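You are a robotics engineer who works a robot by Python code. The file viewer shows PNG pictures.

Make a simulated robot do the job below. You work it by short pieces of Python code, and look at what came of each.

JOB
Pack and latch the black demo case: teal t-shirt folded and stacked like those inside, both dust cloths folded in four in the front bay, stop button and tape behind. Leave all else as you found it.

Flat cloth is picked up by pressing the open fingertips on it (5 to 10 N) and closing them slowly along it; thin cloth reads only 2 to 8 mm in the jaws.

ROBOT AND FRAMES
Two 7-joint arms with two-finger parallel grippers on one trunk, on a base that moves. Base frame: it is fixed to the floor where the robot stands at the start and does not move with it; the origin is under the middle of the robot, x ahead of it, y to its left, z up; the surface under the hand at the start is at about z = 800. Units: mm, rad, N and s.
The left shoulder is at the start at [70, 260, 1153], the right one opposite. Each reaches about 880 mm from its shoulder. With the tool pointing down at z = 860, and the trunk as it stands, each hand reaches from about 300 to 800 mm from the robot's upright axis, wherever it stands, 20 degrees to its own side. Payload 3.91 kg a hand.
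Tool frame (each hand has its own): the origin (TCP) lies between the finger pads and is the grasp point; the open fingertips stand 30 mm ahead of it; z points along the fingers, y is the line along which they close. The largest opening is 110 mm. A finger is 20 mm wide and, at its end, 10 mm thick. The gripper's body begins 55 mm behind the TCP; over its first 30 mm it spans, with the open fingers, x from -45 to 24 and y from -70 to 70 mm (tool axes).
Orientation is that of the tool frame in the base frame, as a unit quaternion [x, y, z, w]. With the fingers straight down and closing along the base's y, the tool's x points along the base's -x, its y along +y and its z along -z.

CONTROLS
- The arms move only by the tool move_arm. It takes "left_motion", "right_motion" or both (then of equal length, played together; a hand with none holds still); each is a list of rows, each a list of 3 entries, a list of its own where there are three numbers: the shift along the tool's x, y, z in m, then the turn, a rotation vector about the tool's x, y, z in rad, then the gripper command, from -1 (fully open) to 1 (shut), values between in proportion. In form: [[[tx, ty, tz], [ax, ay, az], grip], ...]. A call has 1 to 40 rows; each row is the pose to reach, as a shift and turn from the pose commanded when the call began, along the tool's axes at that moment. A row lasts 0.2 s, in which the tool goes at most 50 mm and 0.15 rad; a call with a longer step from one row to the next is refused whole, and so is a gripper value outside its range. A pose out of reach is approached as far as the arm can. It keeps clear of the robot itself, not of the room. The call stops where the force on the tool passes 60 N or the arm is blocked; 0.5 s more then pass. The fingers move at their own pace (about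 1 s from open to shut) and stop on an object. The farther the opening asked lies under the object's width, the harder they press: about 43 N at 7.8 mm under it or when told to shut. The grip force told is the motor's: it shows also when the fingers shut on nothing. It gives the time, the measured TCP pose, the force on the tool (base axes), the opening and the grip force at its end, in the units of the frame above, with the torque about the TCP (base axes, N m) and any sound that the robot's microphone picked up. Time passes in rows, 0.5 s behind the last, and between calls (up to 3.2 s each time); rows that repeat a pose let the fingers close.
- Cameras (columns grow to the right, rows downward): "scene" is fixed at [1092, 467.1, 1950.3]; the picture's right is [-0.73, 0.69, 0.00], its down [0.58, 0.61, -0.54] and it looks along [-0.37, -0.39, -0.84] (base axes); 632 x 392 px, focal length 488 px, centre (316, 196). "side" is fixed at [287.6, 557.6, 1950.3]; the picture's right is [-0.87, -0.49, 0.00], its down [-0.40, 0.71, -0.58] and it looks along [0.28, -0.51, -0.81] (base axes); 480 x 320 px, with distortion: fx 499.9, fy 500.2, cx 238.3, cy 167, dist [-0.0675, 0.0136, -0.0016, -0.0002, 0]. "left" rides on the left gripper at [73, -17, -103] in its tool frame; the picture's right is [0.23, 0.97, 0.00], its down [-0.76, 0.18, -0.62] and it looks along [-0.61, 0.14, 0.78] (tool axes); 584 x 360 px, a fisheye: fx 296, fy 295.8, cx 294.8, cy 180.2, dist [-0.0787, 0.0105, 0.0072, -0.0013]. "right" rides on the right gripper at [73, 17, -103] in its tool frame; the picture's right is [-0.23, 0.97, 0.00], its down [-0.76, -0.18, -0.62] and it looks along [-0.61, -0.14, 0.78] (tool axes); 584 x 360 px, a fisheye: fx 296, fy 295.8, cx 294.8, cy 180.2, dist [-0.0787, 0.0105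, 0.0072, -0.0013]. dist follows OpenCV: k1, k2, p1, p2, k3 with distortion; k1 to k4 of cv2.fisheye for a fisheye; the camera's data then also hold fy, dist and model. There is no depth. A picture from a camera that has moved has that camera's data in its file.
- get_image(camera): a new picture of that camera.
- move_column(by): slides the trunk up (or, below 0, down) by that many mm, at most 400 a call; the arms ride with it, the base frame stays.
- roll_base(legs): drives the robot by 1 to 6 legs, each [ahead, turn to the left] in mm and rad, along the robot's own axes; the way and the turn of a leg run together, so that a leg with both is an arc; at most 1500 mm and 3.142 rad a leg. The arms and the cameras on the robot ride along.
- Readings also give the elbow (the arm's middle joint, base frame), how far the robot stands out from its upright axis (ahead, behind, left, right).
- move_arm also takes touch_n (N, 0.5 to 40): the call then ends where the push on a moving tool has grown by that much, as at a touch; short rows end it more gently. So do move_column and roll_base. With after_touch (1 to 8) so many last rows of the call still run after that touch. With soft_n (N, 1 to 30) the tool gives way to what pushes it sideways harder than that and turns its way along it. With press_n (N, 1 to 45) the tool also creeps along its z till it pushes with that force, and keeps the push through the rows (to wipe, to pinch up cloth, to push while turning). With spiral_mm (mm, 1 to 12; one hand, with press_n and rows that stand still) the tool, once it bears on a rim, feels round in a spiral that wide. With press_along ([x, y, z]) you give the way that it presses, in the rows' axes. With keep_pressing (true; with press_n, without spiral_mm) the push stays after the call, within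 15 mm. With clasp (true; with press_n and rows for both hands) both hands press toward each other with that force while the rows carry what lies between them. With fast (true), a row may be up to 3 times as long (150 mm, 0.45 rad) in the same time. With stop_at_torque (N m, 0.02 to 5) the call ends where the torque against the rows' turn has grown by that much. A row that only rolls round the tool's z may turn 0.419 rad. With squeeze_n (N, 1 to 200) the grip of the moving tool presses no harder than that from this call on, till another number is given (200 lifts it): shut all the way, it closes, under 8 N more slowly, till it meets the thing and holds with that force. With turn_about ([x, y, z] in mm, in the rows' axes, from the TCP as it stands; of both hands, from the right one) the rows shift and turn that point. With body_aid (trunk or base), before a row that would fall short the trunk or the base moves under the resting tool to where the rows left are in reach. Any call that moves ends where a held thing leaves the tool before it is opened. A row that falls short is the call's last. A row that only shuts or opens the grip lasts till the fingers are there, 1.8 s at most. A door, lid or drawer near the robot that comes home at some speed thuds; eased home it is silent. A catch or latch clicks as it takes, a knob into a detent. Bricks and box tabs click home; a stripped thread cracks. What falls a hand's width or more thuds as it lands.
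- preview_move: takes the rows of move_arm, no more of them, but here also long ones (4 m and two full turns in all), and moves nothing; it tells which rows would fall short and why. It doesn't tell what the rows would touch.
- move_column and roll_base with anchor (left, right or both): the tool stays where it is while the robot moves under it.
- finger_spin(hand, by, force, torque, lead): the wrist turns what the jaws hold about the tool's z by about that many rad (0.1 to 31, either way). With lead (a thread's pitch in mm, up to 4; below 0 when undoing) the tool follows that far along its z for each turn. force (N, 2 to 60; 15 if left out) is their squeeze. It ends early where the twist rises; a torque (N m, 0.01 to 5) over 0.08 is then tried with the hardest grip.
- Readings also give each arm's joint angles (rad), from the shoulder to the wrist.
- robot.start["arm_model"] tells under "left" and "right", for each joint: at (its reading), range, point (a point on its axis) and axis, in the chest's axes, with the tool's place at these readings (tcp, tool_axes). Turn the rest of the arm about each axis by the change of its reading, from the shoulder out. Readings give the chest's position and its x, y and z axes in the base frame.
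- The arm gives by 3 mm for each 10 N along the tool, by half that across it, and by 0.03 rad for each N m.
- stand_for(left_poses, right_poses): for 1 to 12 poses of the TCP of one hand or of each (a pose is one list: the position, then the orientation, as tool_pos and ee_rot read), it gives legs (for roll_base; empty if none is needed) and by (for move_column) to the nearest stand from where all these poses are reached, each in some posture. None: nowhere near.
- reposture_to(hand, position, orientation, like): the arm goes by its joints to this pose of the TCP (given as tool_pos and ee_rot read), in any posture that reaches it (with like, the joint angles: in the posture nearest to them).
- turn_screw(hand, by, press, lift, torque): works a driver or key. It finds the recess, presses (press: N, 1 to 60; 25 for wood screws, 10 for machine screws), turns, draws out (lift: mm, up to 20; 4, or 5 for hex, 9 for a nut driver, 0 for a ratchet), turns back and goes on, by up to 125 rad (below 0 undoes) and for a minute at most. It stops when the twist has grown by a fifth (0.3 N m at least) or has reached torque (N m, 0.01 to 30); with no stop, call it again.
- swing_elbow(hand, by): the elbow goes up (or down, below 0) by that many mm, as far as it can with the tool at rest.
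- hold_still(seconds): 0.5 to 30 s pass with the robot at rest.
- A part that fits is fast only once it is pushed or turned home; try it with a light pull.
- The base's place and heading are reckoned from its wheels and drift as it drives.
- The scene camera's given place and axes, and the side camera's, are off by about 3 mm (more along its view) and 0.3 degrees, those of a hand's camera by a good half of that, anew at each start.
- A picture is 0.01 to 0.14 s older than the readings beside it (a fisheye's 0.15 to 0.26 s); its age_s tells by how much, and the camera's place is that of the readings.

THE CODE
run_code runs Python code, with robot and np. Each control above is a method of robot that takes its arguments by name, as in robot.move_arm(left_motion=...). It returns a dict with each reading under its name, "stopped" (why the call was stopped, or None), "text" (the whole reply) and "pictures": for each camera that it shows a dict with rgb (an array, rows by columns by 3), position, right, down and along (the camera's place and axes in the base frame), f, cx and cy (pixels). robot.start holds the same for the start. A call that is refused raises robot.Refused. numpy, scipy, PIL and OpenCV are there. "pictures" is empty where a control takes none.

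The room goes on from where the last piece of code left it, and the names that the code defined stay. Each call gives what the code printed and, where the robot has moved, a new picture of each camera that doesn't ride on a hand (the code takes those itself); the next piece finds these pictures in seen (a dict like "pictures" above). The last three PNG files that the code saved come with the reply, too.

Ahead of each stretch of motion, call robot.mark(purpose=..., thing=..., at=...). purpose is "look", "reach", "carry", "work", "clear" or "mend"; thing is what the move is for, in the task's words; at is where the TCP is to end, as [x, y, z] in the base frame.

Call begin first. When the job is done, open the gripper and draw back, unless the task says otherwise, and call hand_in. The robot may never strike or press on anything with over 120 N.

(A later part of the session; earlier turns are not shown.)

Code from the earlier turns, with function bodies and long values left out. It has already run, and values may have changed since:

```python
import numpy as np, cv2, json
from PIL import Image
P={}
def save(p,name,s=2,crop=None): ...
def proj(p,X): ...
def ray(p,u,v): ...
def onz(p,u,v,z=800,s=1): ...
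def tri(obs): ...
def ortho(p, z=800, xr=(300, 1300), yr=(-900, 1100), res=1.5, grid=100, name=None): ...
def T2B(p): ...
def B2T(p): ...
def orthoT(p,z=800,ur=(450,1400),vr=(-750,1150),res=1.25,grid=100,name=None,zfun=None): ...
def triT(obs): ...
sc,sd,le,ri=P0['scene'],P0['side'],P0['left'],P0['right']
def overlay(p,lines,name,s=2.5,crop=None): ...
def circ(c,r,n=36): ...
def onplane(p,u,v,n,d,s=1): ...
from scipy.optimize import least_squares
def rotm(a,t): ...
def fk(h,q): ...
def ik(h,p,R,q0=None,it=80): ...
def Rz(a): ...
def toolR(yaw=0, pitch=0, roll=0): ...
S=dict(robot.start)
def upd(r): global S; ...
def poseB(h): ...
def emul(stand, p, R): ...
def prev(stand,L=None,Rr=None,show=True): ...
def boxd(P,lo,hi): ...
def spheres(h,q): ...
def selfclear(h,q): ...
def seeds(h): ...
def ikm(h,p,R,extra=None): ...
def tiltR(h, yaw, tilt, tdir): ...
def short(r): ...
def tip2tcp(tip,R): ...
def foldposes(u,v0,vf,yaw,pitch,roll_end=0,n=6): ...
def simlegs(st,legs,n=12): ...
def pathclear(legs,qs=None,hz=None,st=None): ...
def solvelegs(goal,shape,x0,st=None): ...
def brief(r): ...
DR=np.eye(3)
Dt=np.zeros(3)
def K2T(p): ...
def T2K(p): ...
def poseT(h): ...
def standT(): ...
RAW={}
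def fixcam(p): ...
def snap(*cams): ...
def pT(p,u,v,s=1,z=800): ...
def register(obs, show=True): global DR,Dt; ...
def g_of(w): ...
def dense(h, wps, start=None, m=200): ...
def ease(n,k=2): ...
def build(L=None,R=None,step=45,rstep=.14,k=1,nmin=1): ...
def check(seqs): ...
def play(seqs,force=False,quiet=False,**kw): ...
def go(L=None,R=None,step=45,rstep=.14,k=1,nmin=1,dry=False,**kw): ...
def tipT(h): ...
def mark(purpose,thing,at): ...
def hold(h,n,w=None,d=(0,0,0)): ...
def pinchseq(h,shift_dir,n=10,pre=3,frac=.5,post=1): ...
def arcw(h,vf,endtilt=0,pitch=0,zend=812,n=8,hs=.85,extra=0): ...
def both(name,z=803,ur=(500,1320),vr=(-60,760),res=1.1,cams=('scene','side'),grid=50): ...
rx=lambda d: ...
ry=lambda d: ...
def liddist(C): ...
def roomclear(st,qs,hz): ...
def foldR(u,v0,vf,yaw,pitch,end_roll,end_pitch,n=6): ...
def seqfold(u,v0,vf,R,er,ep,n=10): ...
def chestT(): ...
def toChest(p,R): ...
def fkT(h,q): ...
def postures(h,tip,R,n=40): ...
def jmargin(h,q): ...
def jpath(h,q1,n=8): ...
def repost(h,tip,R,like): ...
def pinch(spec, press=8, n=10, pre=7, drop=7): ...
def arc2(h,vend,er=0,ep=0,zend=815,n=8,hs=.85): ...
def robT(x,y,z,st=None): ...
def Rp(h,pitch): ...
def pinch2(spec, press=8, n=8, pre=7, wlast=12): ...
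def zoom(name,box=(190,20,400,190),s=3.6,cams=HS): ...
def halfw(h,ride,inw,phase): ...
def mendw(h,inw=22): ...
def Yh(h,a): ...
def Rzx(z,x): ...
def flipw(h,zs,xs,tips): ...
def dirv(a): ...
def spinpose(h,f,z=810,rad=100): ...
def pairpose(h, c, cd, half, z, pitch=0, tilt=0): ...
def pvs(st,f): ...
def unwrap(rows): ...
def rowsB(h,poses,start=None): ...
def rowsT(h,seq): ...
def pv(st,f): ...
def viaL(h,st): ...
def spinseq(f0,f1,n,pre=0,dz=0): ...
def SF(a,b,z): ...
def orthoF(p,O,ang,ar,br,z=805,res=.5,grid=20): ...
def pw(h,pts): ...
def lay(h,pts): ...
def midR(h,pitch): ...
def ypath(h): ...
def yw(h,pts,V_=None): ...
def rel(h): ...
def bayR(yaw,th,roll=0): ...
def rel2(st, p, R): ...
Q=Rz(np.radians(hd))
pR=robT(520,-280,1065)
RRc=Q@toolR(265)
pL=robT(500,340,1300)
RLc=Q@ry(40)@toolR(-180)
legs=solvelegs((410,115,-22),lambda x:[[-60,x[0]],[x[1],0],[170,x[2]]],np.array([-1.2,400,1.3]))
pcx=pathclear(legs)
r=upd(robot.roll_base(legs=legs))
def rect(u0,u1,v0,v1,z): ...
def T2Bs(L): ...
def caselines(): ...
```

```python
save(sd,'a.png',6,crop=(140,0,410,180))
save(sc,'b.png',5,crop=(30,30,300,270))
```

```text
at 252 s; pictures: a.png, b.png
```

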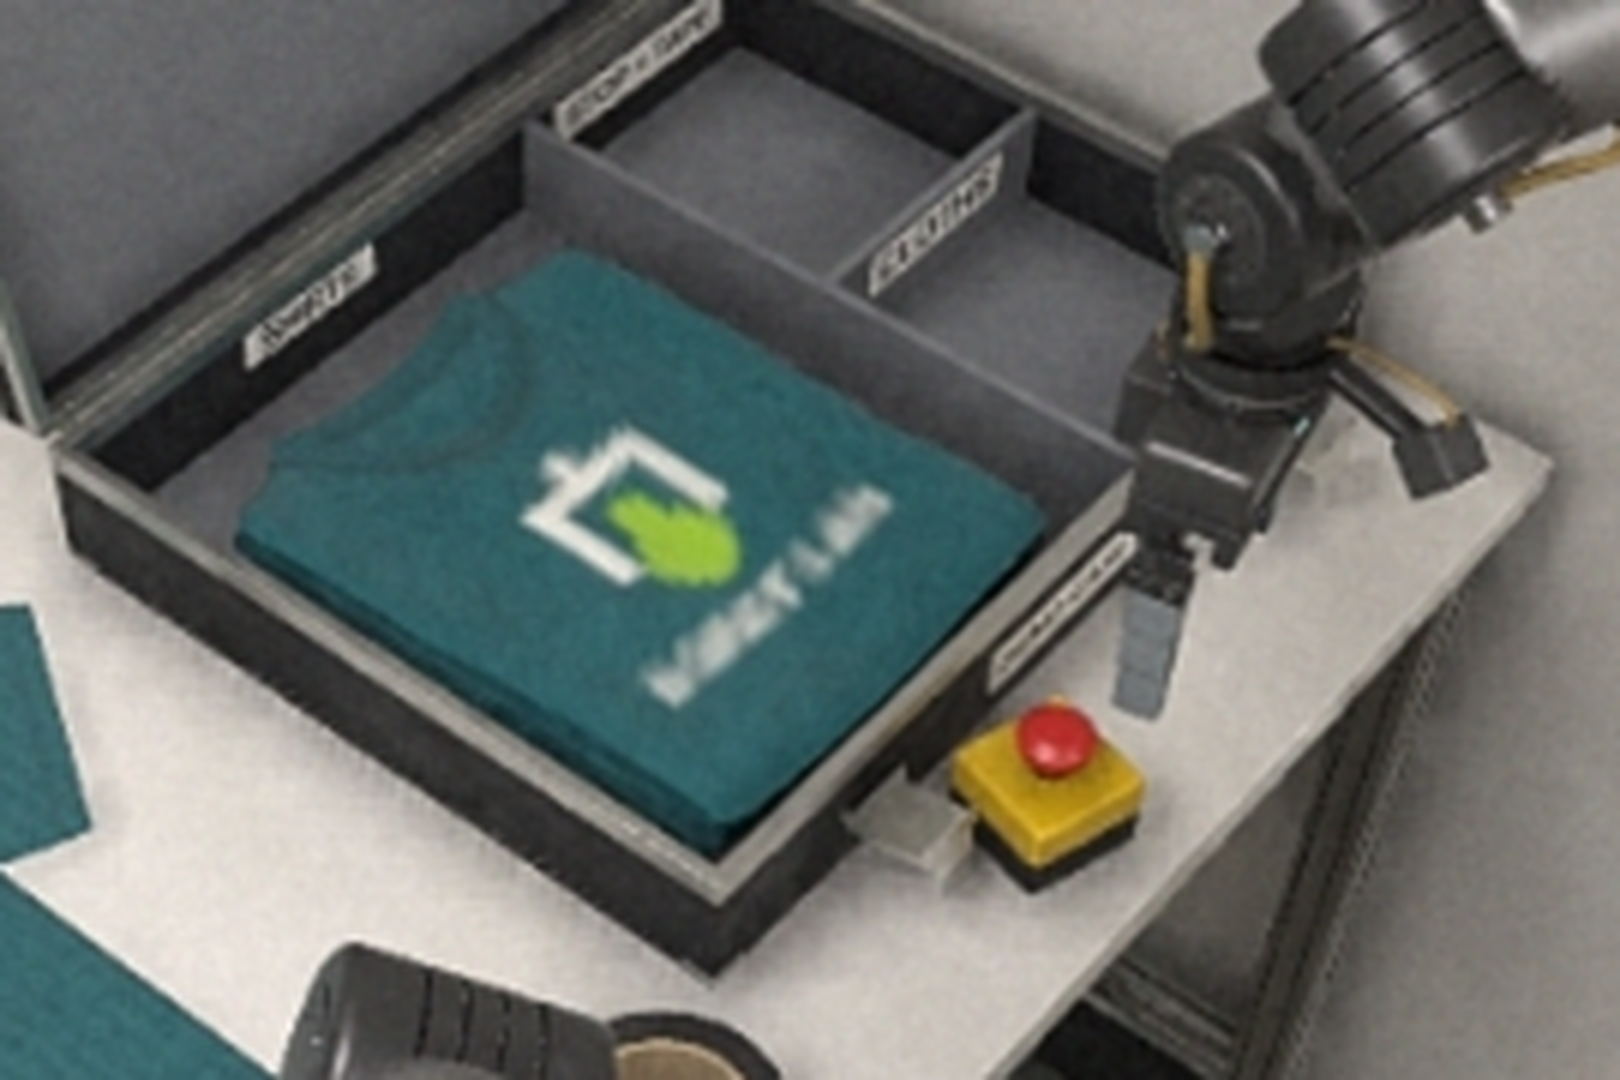

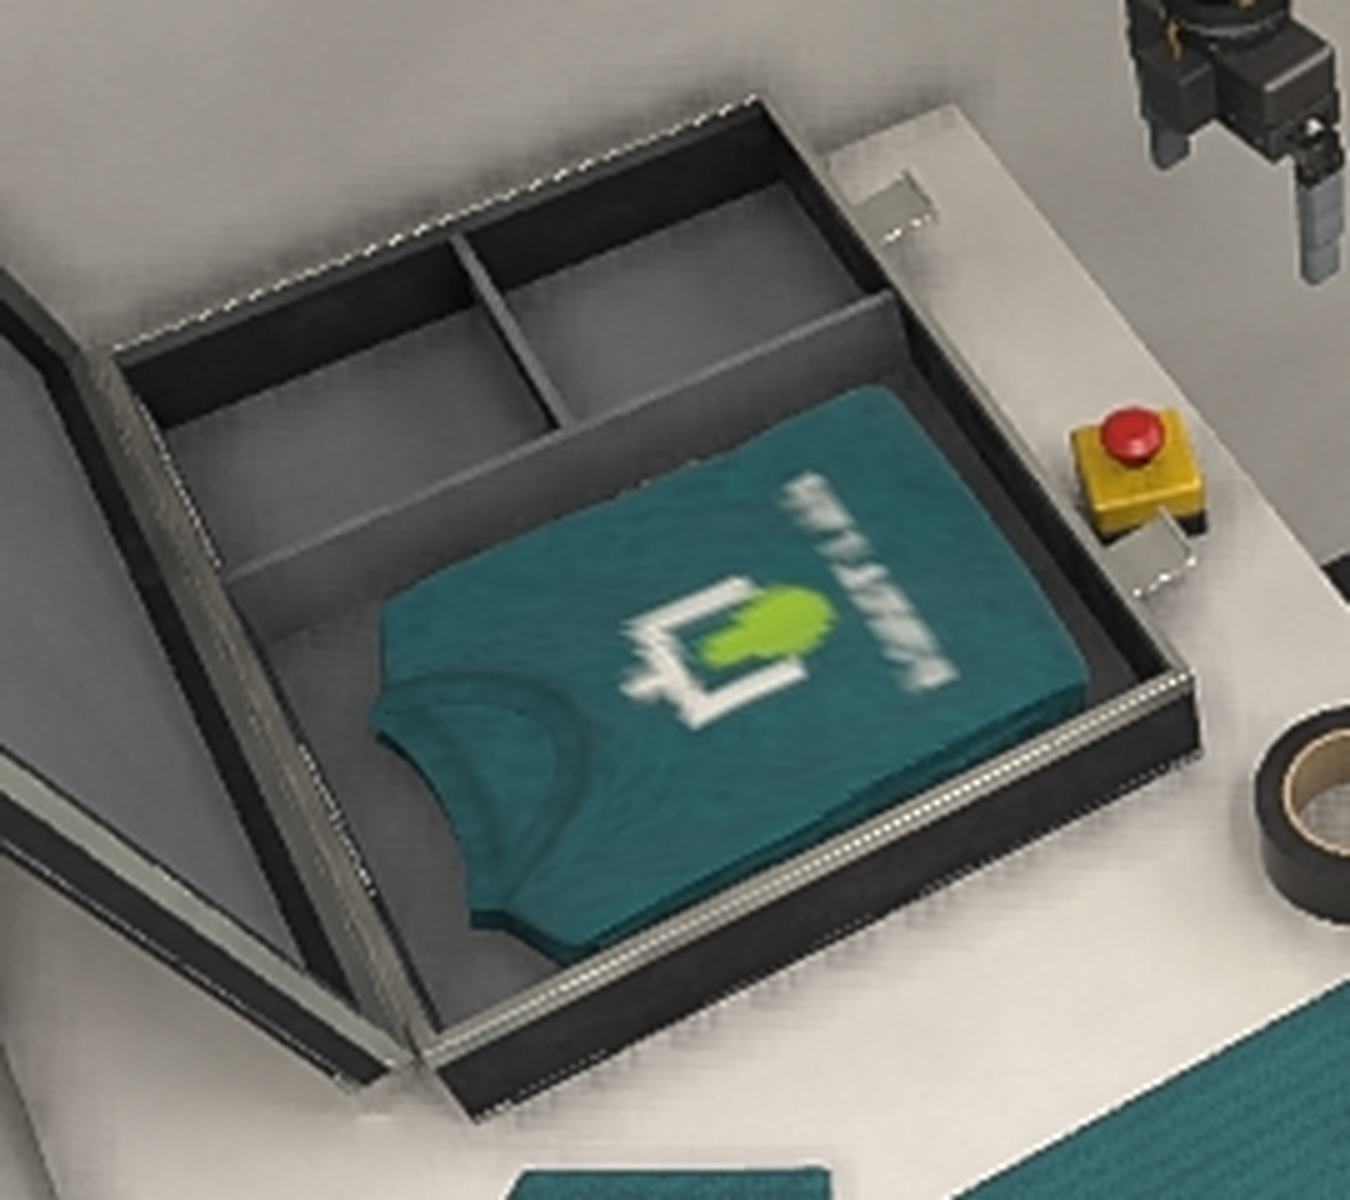

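```python
def px(x,y,s,o=(0,0)): return np.array([(x+.5)/s-.5+o[0],(y+.5)/s-.5+o[1]])
SC=lambda x,y:(sc,px(x,y,5,(30,30)),0)
SD=lambda x,y:(sd,px(x,y,6,(140,0)),0)
FIX={'stop':[SC(1133,432),SD(1058,734)],'junc':[SC(569,427),SD(826,282)],'xwall':[SC(455,237),SD(1028,108)],
 'RLb':[SC(474,1119),SD(74,551)],'FLb':[SC(1202,755),SD(716,980)],'FLt':[SC(1193,672),SD(716,903)],'rfloor':[SD(740,46)],'ffloor':[SD(1028,196)],
 'divF':[SC(890,293),SD(1134,461)],'divR':[SC(222,583),SD(530,119)],'tabFR':[SC(952,103),SD(1555,463)],'RLt':[SC(420,1063),SD(55,452)],
 'ybox':[SC(1200,480)],'ffr':[SC(783,183)]}
def bundle(obs,zs={},apply=True,show=True):
    global DR,Dt
    names=[n for n in obs if len(obs[n])>1 or n in zs];c=np.r_[standT()[:2],0]
    def init(n):
        p,uv,_=obs[n][0];return B2T(onz(p,uv[0],uv[1],zs.get(n,850)))
    x0=np.r_[0,0,0,np.concatenate([init(n) for n in names])]
    def f(x):
        Qi=Rz(-x[2]/500);e=[]
        for i,n in enumerate(names):
            X=x[3+3*i:6+3*i]
            for p,uv,mv in obs[n]:
                Y=Qi@(X-c-np.r_[x[:2],0])+c if mv else X
                e+=list(proj(p,T2B(Y))-uv)
            if n in zs:e.append((X[2]-zs[n])*.5)
        return np.r_[e,x[:3]*.005]
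    s=least_squares(f,x0,loss='soft_l1');x=s.x;out={n:x[3+3*i:6+3*i] for i,n in enumerate(names)}
    if show:
        k=0
        for n in names:
            m=2*len(obs[n])+(n in zs);print(n,out[n].round(1),s.fun[k:k+m].round(1));k+=m
    if apply:
        Q=Rz(x[2]/500);DR=Q@DR;Dt=Q@(Dt-c)+c+np.r_[x[:2],0]
        for h in RAW:P[h]=fixcam(RAW[h])
    print('shift',x[:2].round(1),'deg',np.degrees(x[2]/500).round(2),np.round(standT(),1))
    return out
HR=lambda x,y,s=2.5:(P['right'],px(x,y,s),1)
HL=lambda x,y,s=2.5:(P['left'],px(x,y,s),1)
obs={k:list(v) for k,v in FIX.items()}
obs['stop']+=[HR(392,241)];obs['junc']+=[HR(1046,154),HL(1261,396)];obs['xwall']+=[HR(1170,402),HL(1330,378)]
obs['rfloor']+=[HR(1332,215)];obs['RLb']+=[HL(953,258)];obs['RLt']+=[HL(980,232)]
LM=bundle(obs,{'RLb':800,'FLb':800,'tabFR':800},apply=False)
```

```text
stop [ 603.8 -259.8  865.5] [ 0.2  0.4  0.9 -0.7 -0.  -0.3]
junc [ 883.8 -444.8  863.9] [-0.   0.9  0.3 -0.6  0.3 -0.  -0.1  2.5]
xwall [ 882.1 -637.3  863.1] [ 0.   0.3  0.9 -0.1  0.3 -0.5  0.7  0.5]
RLb [1101.6  -83.   800.3] [ 0.3  0.8  0.8 -0.3  0.1 -0.3  0.1]
FLb [667.7 -78.5 800.1] [ 0.1  0.4  0.3 -0.2  0.1]
FLt [666.8 -74.9 874.5] [ 0.6  2.3  0.6 -2.4]
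rfloor [1106.3 -659.   784.9] [ 0.2  0.   0.1 -0.1]
divF [ 677.  -430.7  873. ] [ 0.4  1.1  0.4 -1.1]
divR [1092.6 -442.   866.1] [-0.  -0.1 -0.1  0.1]
tabFR [ 535.2 -650.1  799.6] [ 0.9  0.2 -0.1 -1.6 -0.2]
RLt [1107.8  -83.9  867.3] [-0.2  1.1 -0.2 -0.2  0.7  0.6]
shift [-13.1  -8.5] deg -0.83 [ 415.   127.1  -22.1 1289.2]
at 252 s; pictures: none, as the robot has not moved
```

```python
del obs['rfloor']
LM=bundle(obs,{'RLb':800,'FLb':800,'tabFR':800},show=False)
tgt=(822,-538,1010)
Rw=[((810,-470,1050),bayR(262,3),0),(tgt,bayR(270,6),0)]
s=go(None,Rw,step=35,k=2,dry=True)
q=np.array(S['right_joint angles'])
for pp,Rr,w in s['right']: q,n=ik('right',*toChest(pp,Rr),q)
print(q.round(2),fkT('right',q)[2][3].round(),roomclear(standT(),{'right':q},standT()[3]))
mark('carry','yellow dust cloth',(730,-538,863))
r=go(None,Rw,step=35,k=2)
snap('scene','side','left','right')
overlay(P['right'],caselines(),'a.png',2.5)
save(P['scene'],'b.png',6,crop=(70,0,250,140))
save(P['left'],'c.png',7,crop=(460,110,584,260))
```

```text
shift [-12.8  -8.2] deg -0.88 [ 402.2  118.9  -22.9 1289.2]
9 every row is in reach
[ 1.93  0.61 -2.45  1.18 -0.94  0.49 -2.92] [ 571. -454. 1381.] {'wallR': np.float64(56.92271190663041), 'wallB': np.float64(404.8684270751164), 'lid': np.float64(247.86712661193638), 'col': np.float64(160.37153691822874), 'legs': np.float64(433.23385253889967)}
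t=258.9 stopped=None
 left: T[ 978.8  244.9 1322.9] tip[ 996.4  237.5 1299.8] z[ 0.59 -0.25 -0.77] y[-0.39 -0.92  0.  ] F[-0.3  0.3 -0.4] w=2.4 g=43.5 q=[ 2.63  0.93 -1.98  2.27 -1.35  0.09 -0.26] elb[ 811.  535. 1501.]
 right: T[ 818.8 -537.8 1039.1] tip[ 821.9 -537.9 1009.3] z[ 0.1  -0.   -0.99] y[ 0.99 -0.    0.1 ] F[-0.3  0.7 -0.5] w=3.5 g=8.4 q=[ 1.91  0.63 -2.38  1.17 -0.99  0.46 -2.95] elb[ 535. -455. 1374.]
 stand [ 402.7  119.1  -22.9 1289.6]
 right joints allow a turn about the tool's z of: [6.283, -0.175]
at 261 s; pictures: scene, side, a.png, b.png, c.png
```

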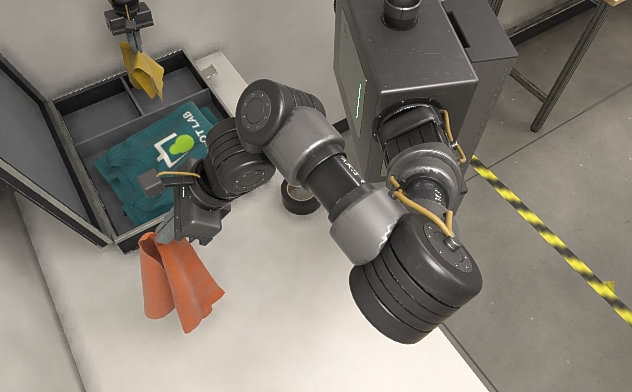

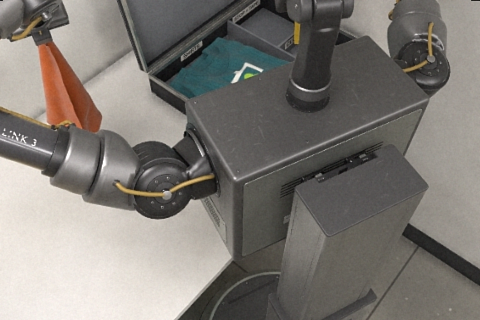

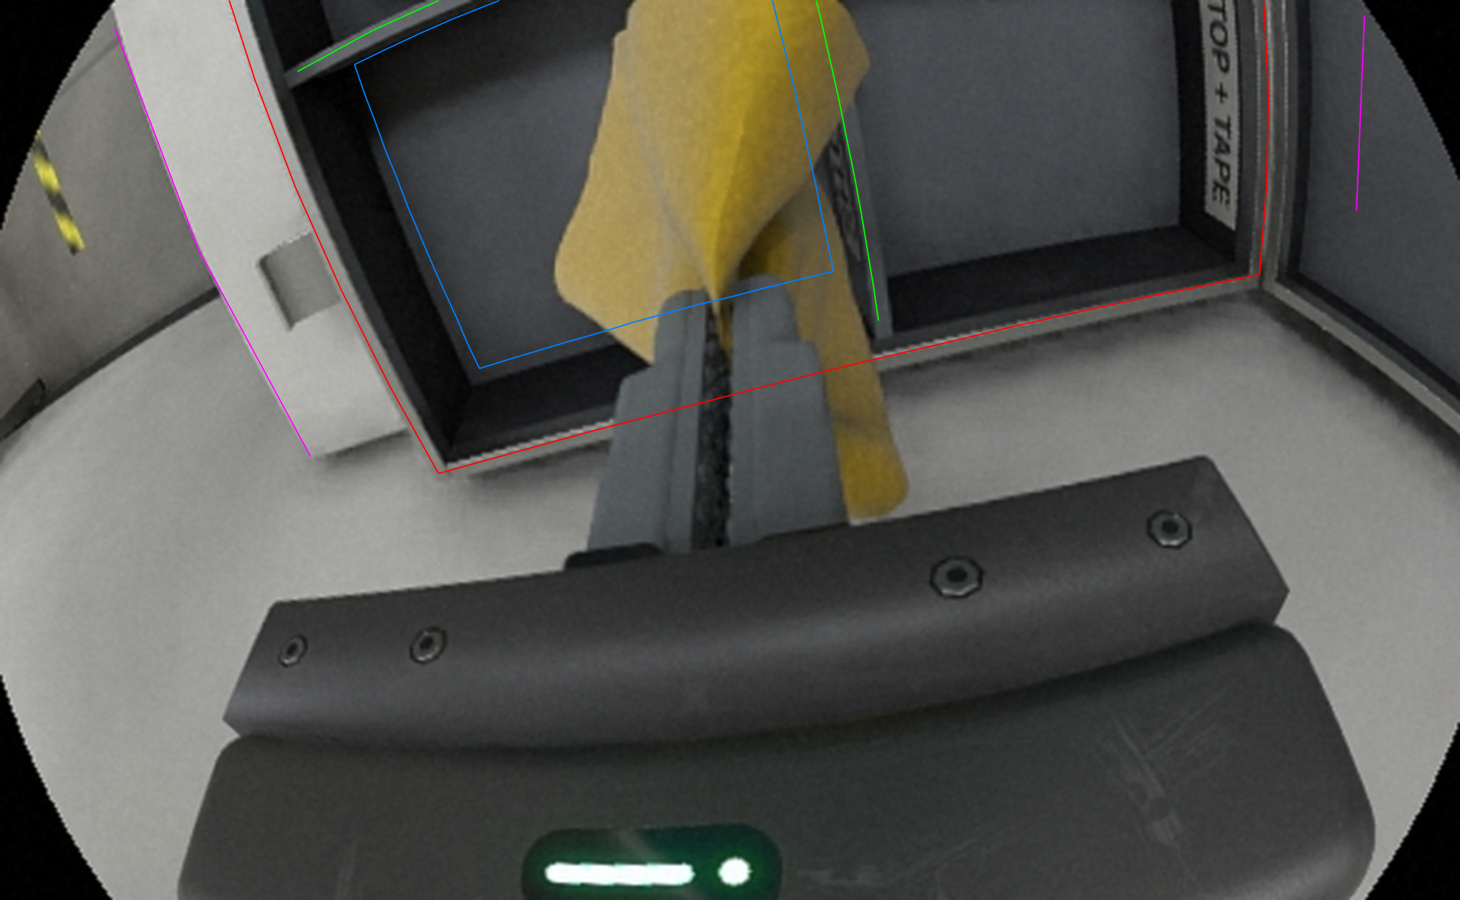

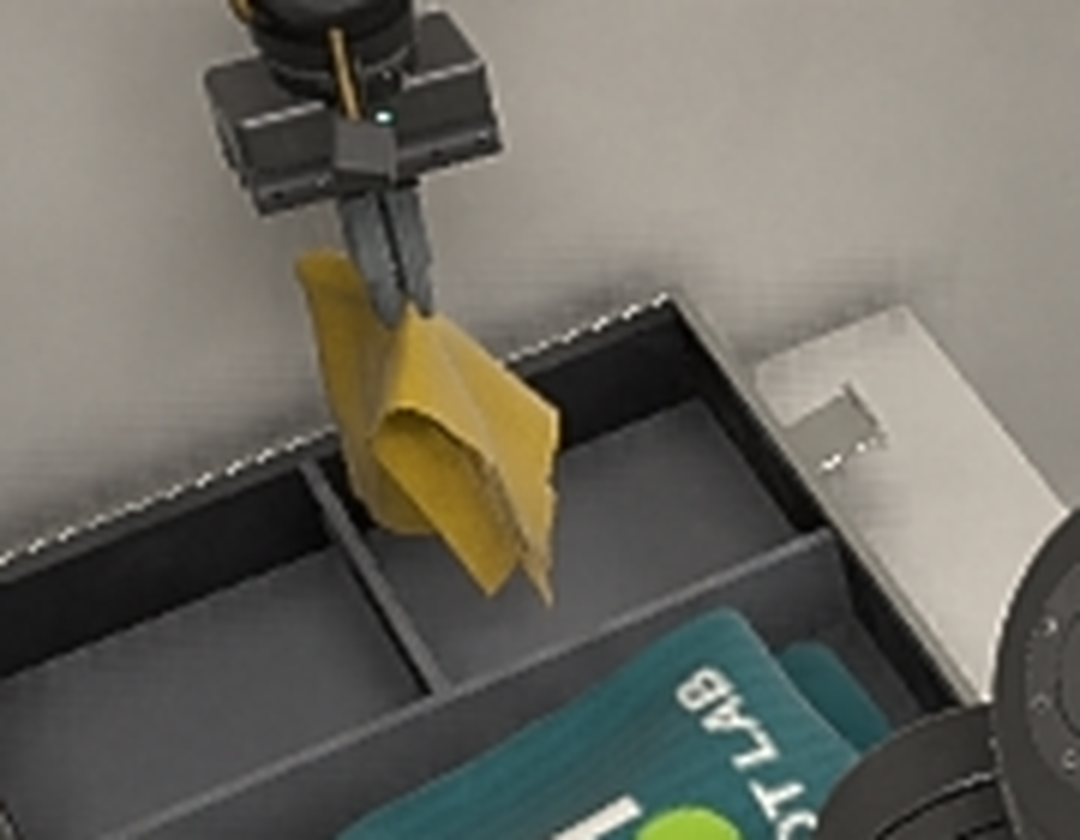

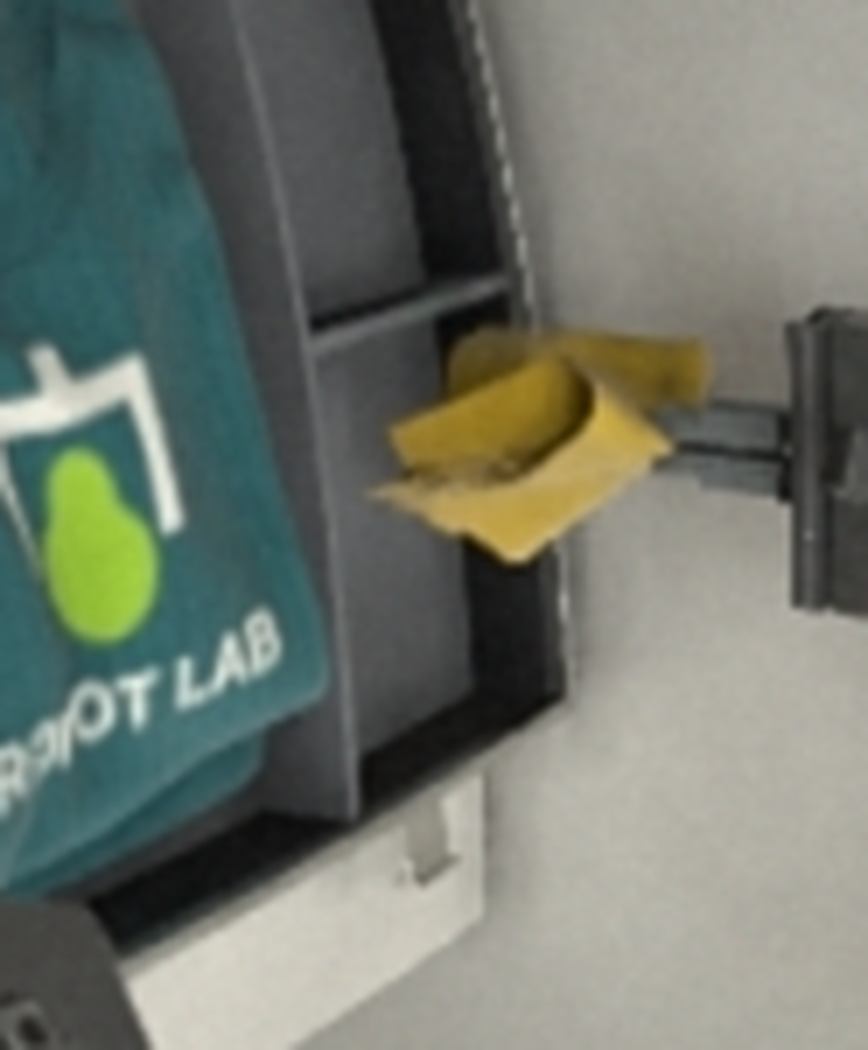

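```python
def tr(*ob):
    return triT([(p,uv[0],uv[1],1) for p,uv in ob])
S6=lambda x,y:(P['scene'],px(x,y,6,(70,0)));L7=lambda x,y:(P['left'],px(x,y,7,(460,110)));R25=lambda x,y:(P['right'],px(x,y,2.5))
print('floor FR',tr(S6(700,400),L7(472,690),R25(472,385)))
print('floor RR',tr(SD(740,46)[:2],R25(1180,226)))
print('rim FR',tr(S6(675,290),L7(572,705),R25(440,474)))
print('xwall',tr(S6(305,465),L7(505,283),R25(884,337)))
print('divF',tr(S6(828,535),L7(354,818),R25(290,78)))
print('c1',tr(S6(551,606),L7(368,493)),'c2',tr(S6(492,597),L7(392,432)),'bulge',tr(S6(558,415),L7(518,562),R25(557,275)),'foldR',tr(S6(315,255),L7(708,365),R25(880,510)),'foldL',tr(S6(405,408),L7(590,390)),'botR',tr(S6(400,532),L7(450,370)))
print('latchR',tr(S6(850,386),L7(455,860),R25(290,326)),tr(S6(882,436),L7(415,882),R25(258,262)))
```

```text
floor FR (array([ 673.9, -636. ,  806.3]), [2.2, 4.8, 2.7])
floor RR (array([1097.2, -643.5,  799.8]), [1.4, 1.4])
rim FR (array([ 669.9, -638.7,  879.1]), [2.6, 4.7, 2.1])
xwall (array([ 883.7, -642.2,  858.5]), [2.3, 2.5, 1.0])
divF (array([ 676.7, -441.6,  865.6]), [1.8, 2.7, 1.0])
c1 (array([ 815.1, -479.7,  859.6]), [2.0, 2.0]) c2 (array([ 841. , -481.1,  879.1]), [2.5, 2.5]) bulge (array([ 765.3, -555.3,  901.8]), [1.5, 3.0, 1.8]) foldR (array([ 844.5, -595.6, 1011.1]), [3.1, 2.1, 1.2]) foldL (array([ 846.9, -504.2,  987. ]), [6.3, 6.3]) botR (array([ 857.8, -563.5,  864.4]), [1.1, 1.1])
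latchR (array([ 615.1, -550.3,  851.4]), [3.6, 4.9, 1.4]) (array([ 615.7, -512.4,  849.3]), [3.9, 5.9, 3.3])
at 261 s; pictures: none, as the robot has not moved
```

```python
V0=-540
Rw=[((835,V0,990),bayR(270,6),0),((862,V0,966),bayR(270,8),0),((856,V0,950),bayR(270,10),0),((832,V0,924),bayR(270,14),0),((780,V0,876),bayR(270,18),0),((732,V0,833),bayR(270,17),0)]
s=go(None,Rw,step=18,k=1,dry=True)
r=go(None,Rw,step=18,k=1)
snap('scene','side','left','right')
save(P['right'],'a.png',2.5)
save(P['scene'],'b.png',6,crop=(70,0,250,140))
save(P['left'],'c.png',7,crop=(460,110,584,260))
```

```text
17 every row is in reach
t=268.0 stopped=None
 left: T[ 978.5  245.  1322.9] tip[ 996.2  237.6 1299.8] z[ 0.59 -0.25 -0.77] y[-0.39 -0.92  0.  ] F[-0.2  0.4 -0.5] w=2.4 g=43.2 q=[ 2.63  0.93 -1.98  2.27 -1.35  0.09 -0.26] elb[ 811.  535. 1501.]
 right: T[ 723.7 -539.4  862.7] tip[ 732.5 -539.1  834. ] z[ 0.29  0.01 -0.96] y[0.96 0.   0.29] F[-0.1  0.7 -0.1] w=3.5 g=7.9 q=[ 1.58  0.96 -2.32  1.44 -0.54  0.06 -3.  ] elb[ 432. -505. 1271.]
 stand [ 402.5  119.1  -22.9 1289.6]
 right joints allow a turn about the tool's z of: [6.283, 0.0]
at 268 s; pictures: scene, side, a.png, b.png, c.png
```

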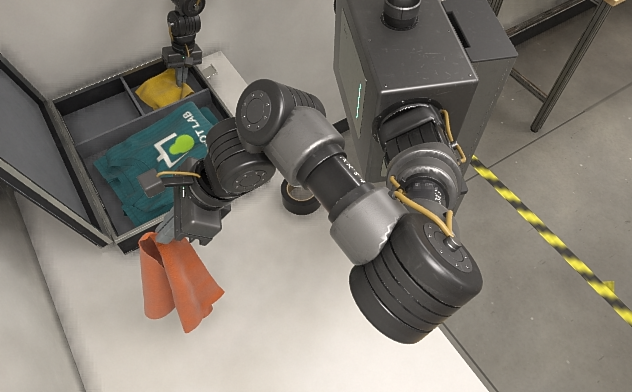

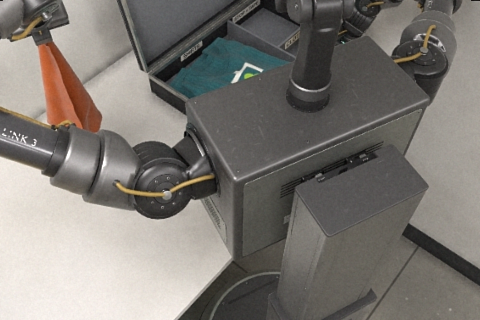

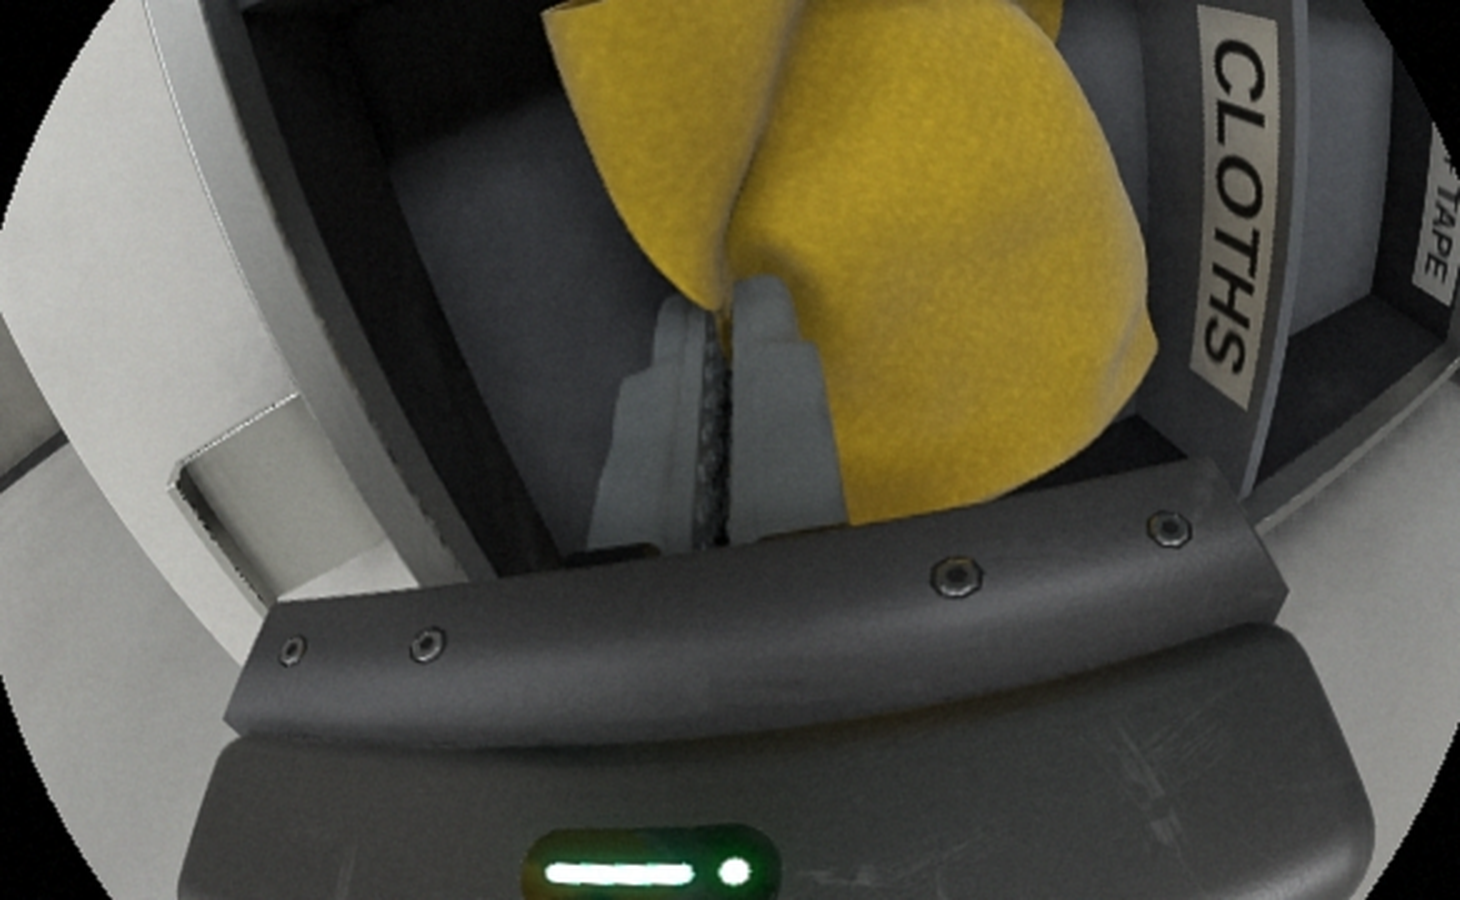

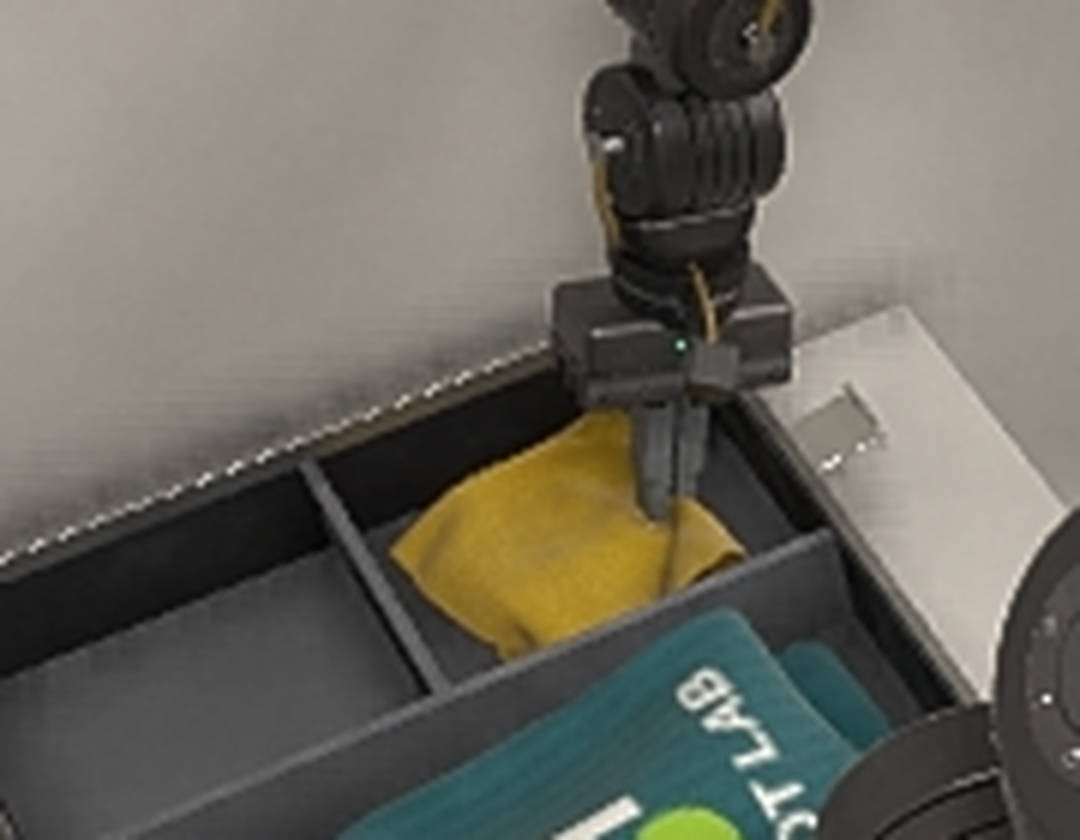

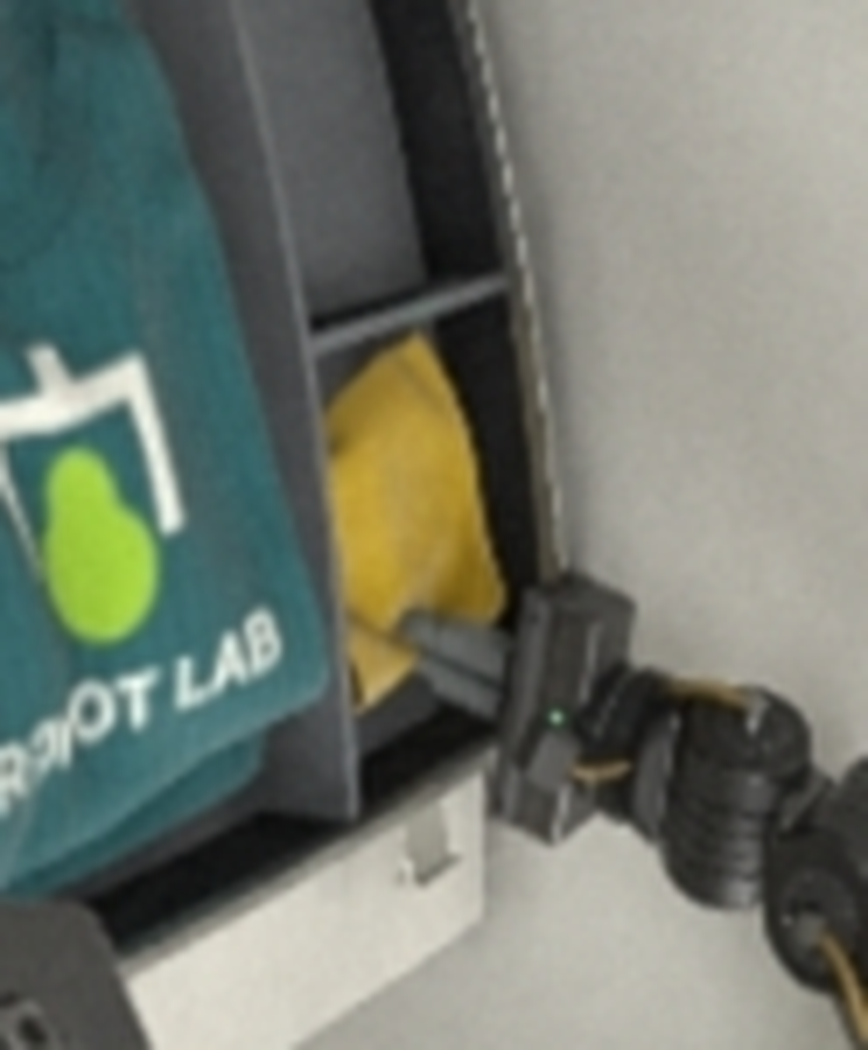

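```python
Rw=[((730,V0,836),bayR(269,17),26,60),((722,V0,866),bayR(268,15),34,50),((724,V0,920),bayR(266,10),40,55),((755,-535,985),bayR(262,3),40,80)]
mark('clear','yellow dust cloth',(755,-535,1015))
r=go(None,Rw,step=22,k=1)
snap('scene','side','left','right')
save(P['right'],'a.png',2.5)
save(P['scene'],'b.png',6,crop=(70,0,250,140))
orthoT(P['right'],z=812,ur=(650,910),vr=(-660,-420),res=.3,grid=50,name='c.png')
```

```text
t=271.2 stopped=None
 left: T[ 978.5  244.9 1323. ] tip[ 996.1  237.4 1299.9] z[ 0.59 -0.25 -0.77] y[-0.39 -0.92  0.  ] F[-0.3  0.5 -0.4] w=2.4 g=43.0 q=[ 2.63  0.93 -1.98  2.27 -1.35  0.09 -0.26] elb[ 811.  535. 1501.]
 right: T[ 753.5 -534.3 1014.9] tip[ 755.  -534.6  984.9] z[ 0.05 -0.01 -1.  ] y[ 0.99 -0.15  0.05] F[-0.3  0.6 -0.1] w=38.3 g=0.1 q=[ 1.9   0.8  -2.29  1.39 -1.09  0.3  -2.81] elb[ 483. -483. 1362.]
 stand [ 402.4  119.1  -22.9 1289.6]
 right joints allow a turn about the tool's z of: [5.934, -0.175]
at 273 s; pictures: scene, side, a.png, b.png, c.png
```

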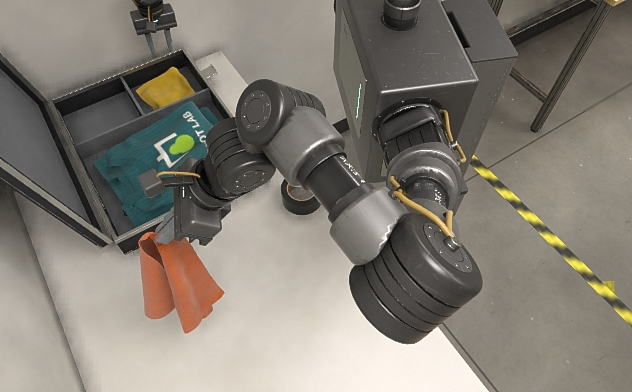

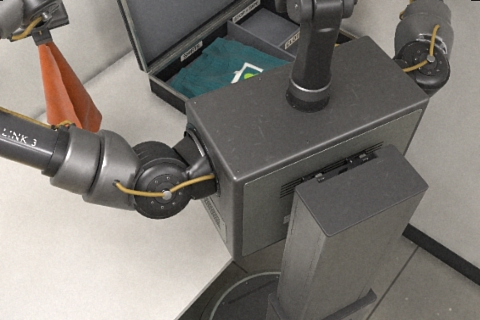

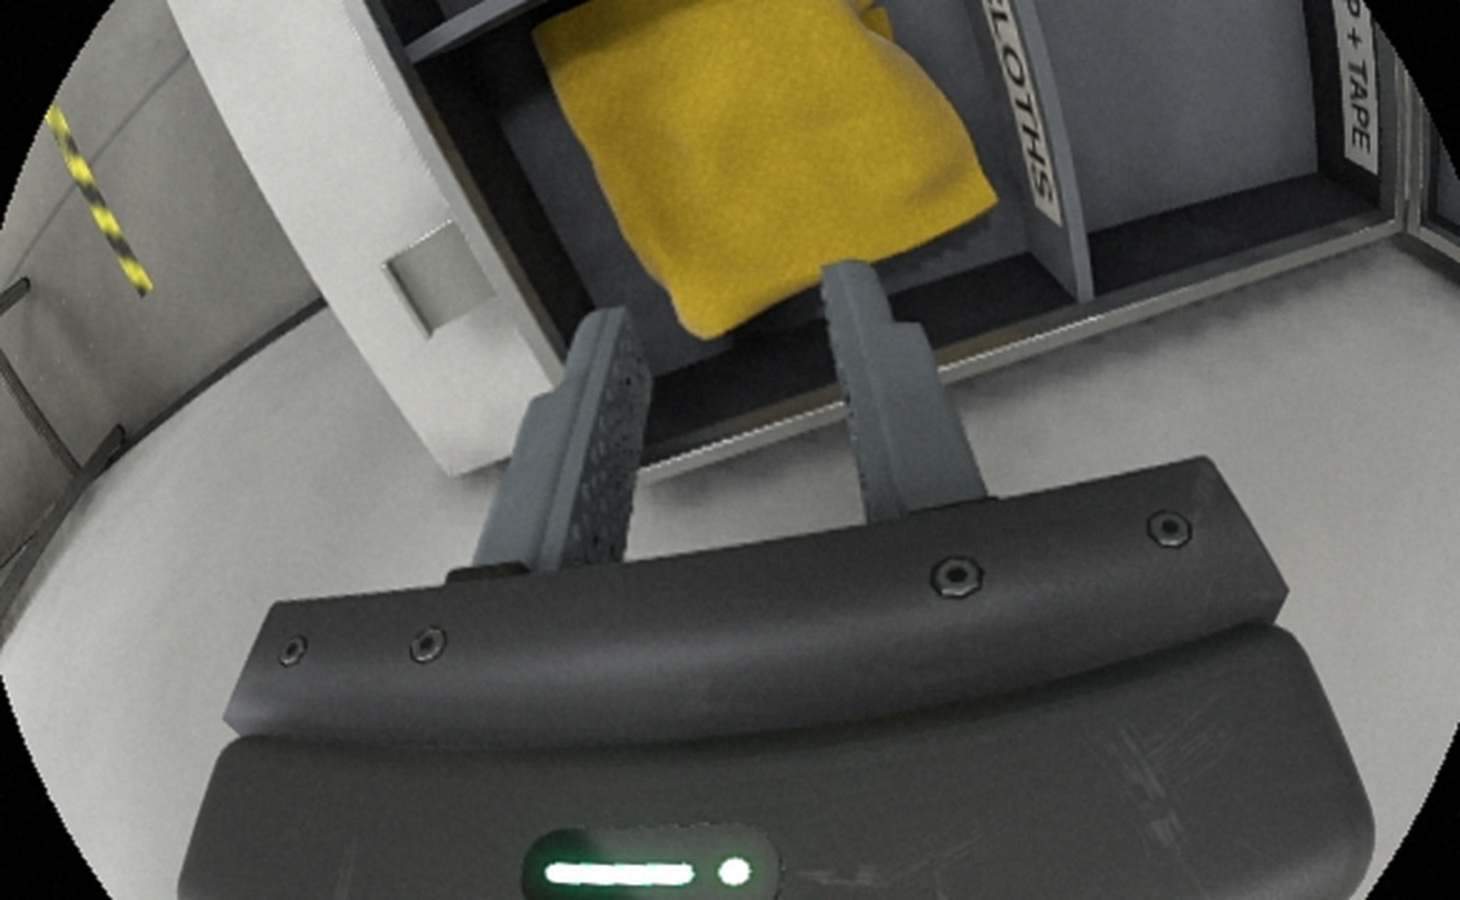

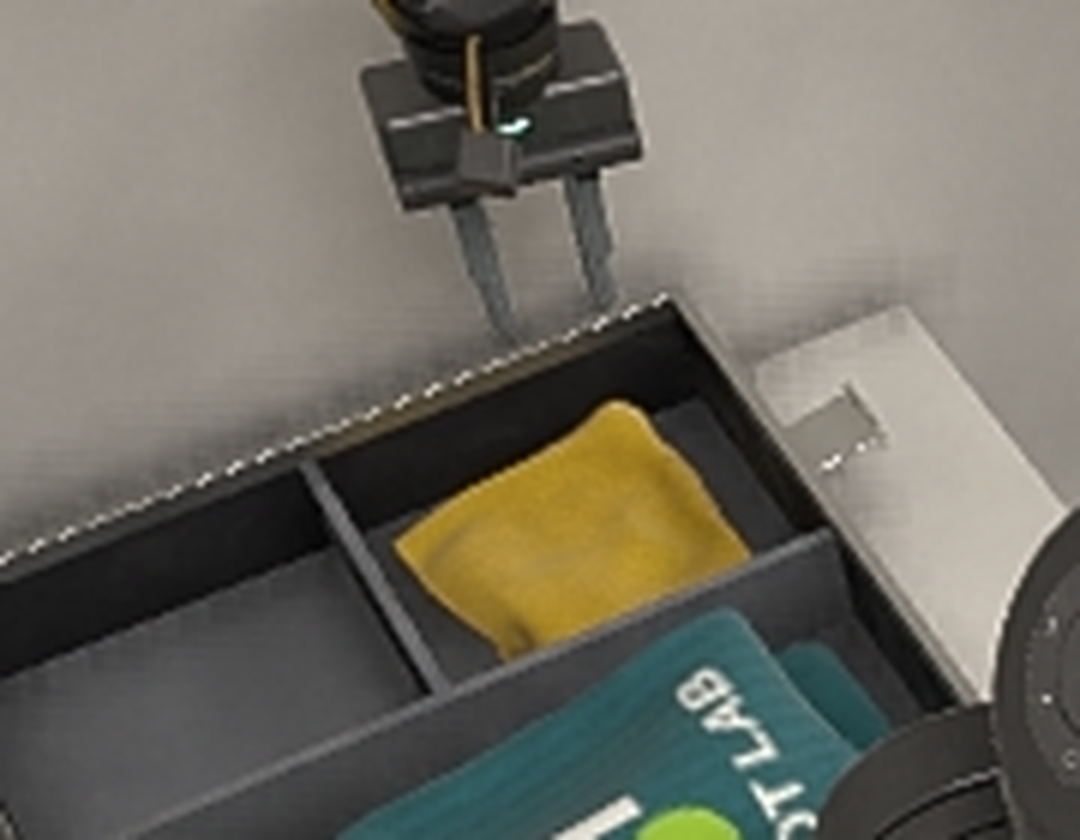

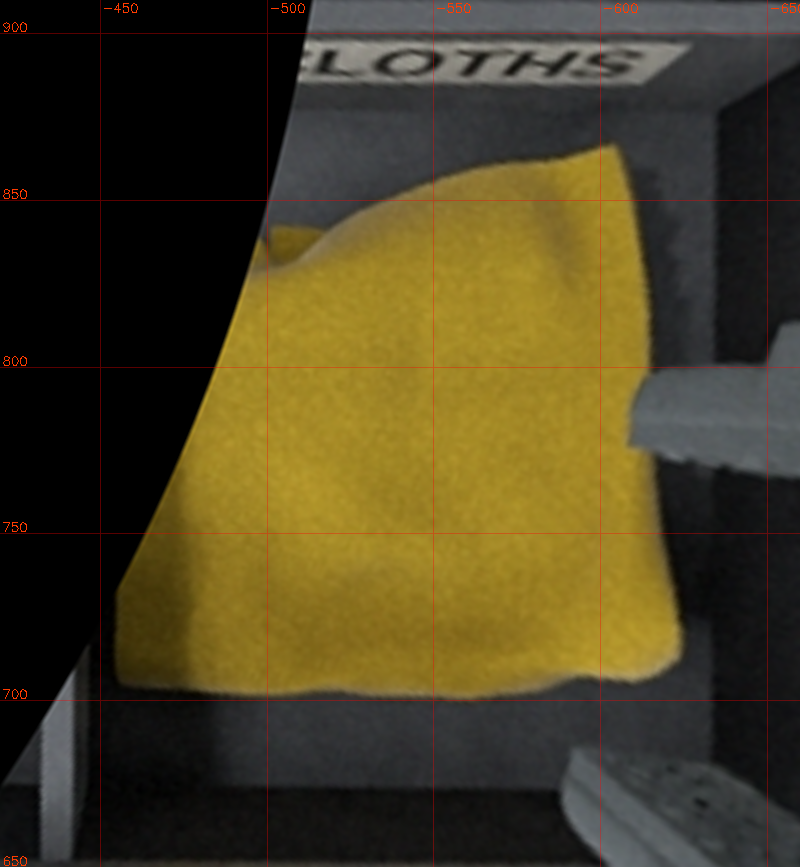

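```python
PY1=P['right']
mark('reach','orange dust cloth',(820,-455,1020))
r=go(None,[((820,-455,990),toolR(215),50)],step=40,k=1)
snap('scene','side','left','right')
save(P['right'],'a.png',2.5)
orthoT(P['right'],z=812,ur=(650,910),vr=(-660,-420),res=.3,grid=50,name='c.png')
```

```text
t=274.4 stopped=None
 left: T[ 978.6  244.9 1322.9] tip[ 996.2  237.5 1299.8] z[ 0.59 -0.25 -0.77] y[-0.39 -0.92  0.  ] F[-0.2  0.6 -0.2] w=2.4 g=43.0 q=[ 2.63  0.93 -1.98  2.27 -1.35  0.09 -0.26] elb[ 811.  535. 1501.]
 right: T[ 819.4 -454.6 1020.2] tip[ 819.4 -454.6  990.2] z[ 0.  0. -1.] y[ 0.58 -0.82  0.  ] F[-0.3  0.7 -0.1] w=49.4 g=0.0 q=[ 1.79  0.6  -2.08  1.3  -1.25  0.28 -1.89] elb[ 554. -448. 1347.]
 stand [ 402.5  119.1  -22.9 1289.6]
 right joints allow a turn about the tool's z of: [4.887, -1.222]
at 275 s; pictures: scene, side, a.png, c.png
```

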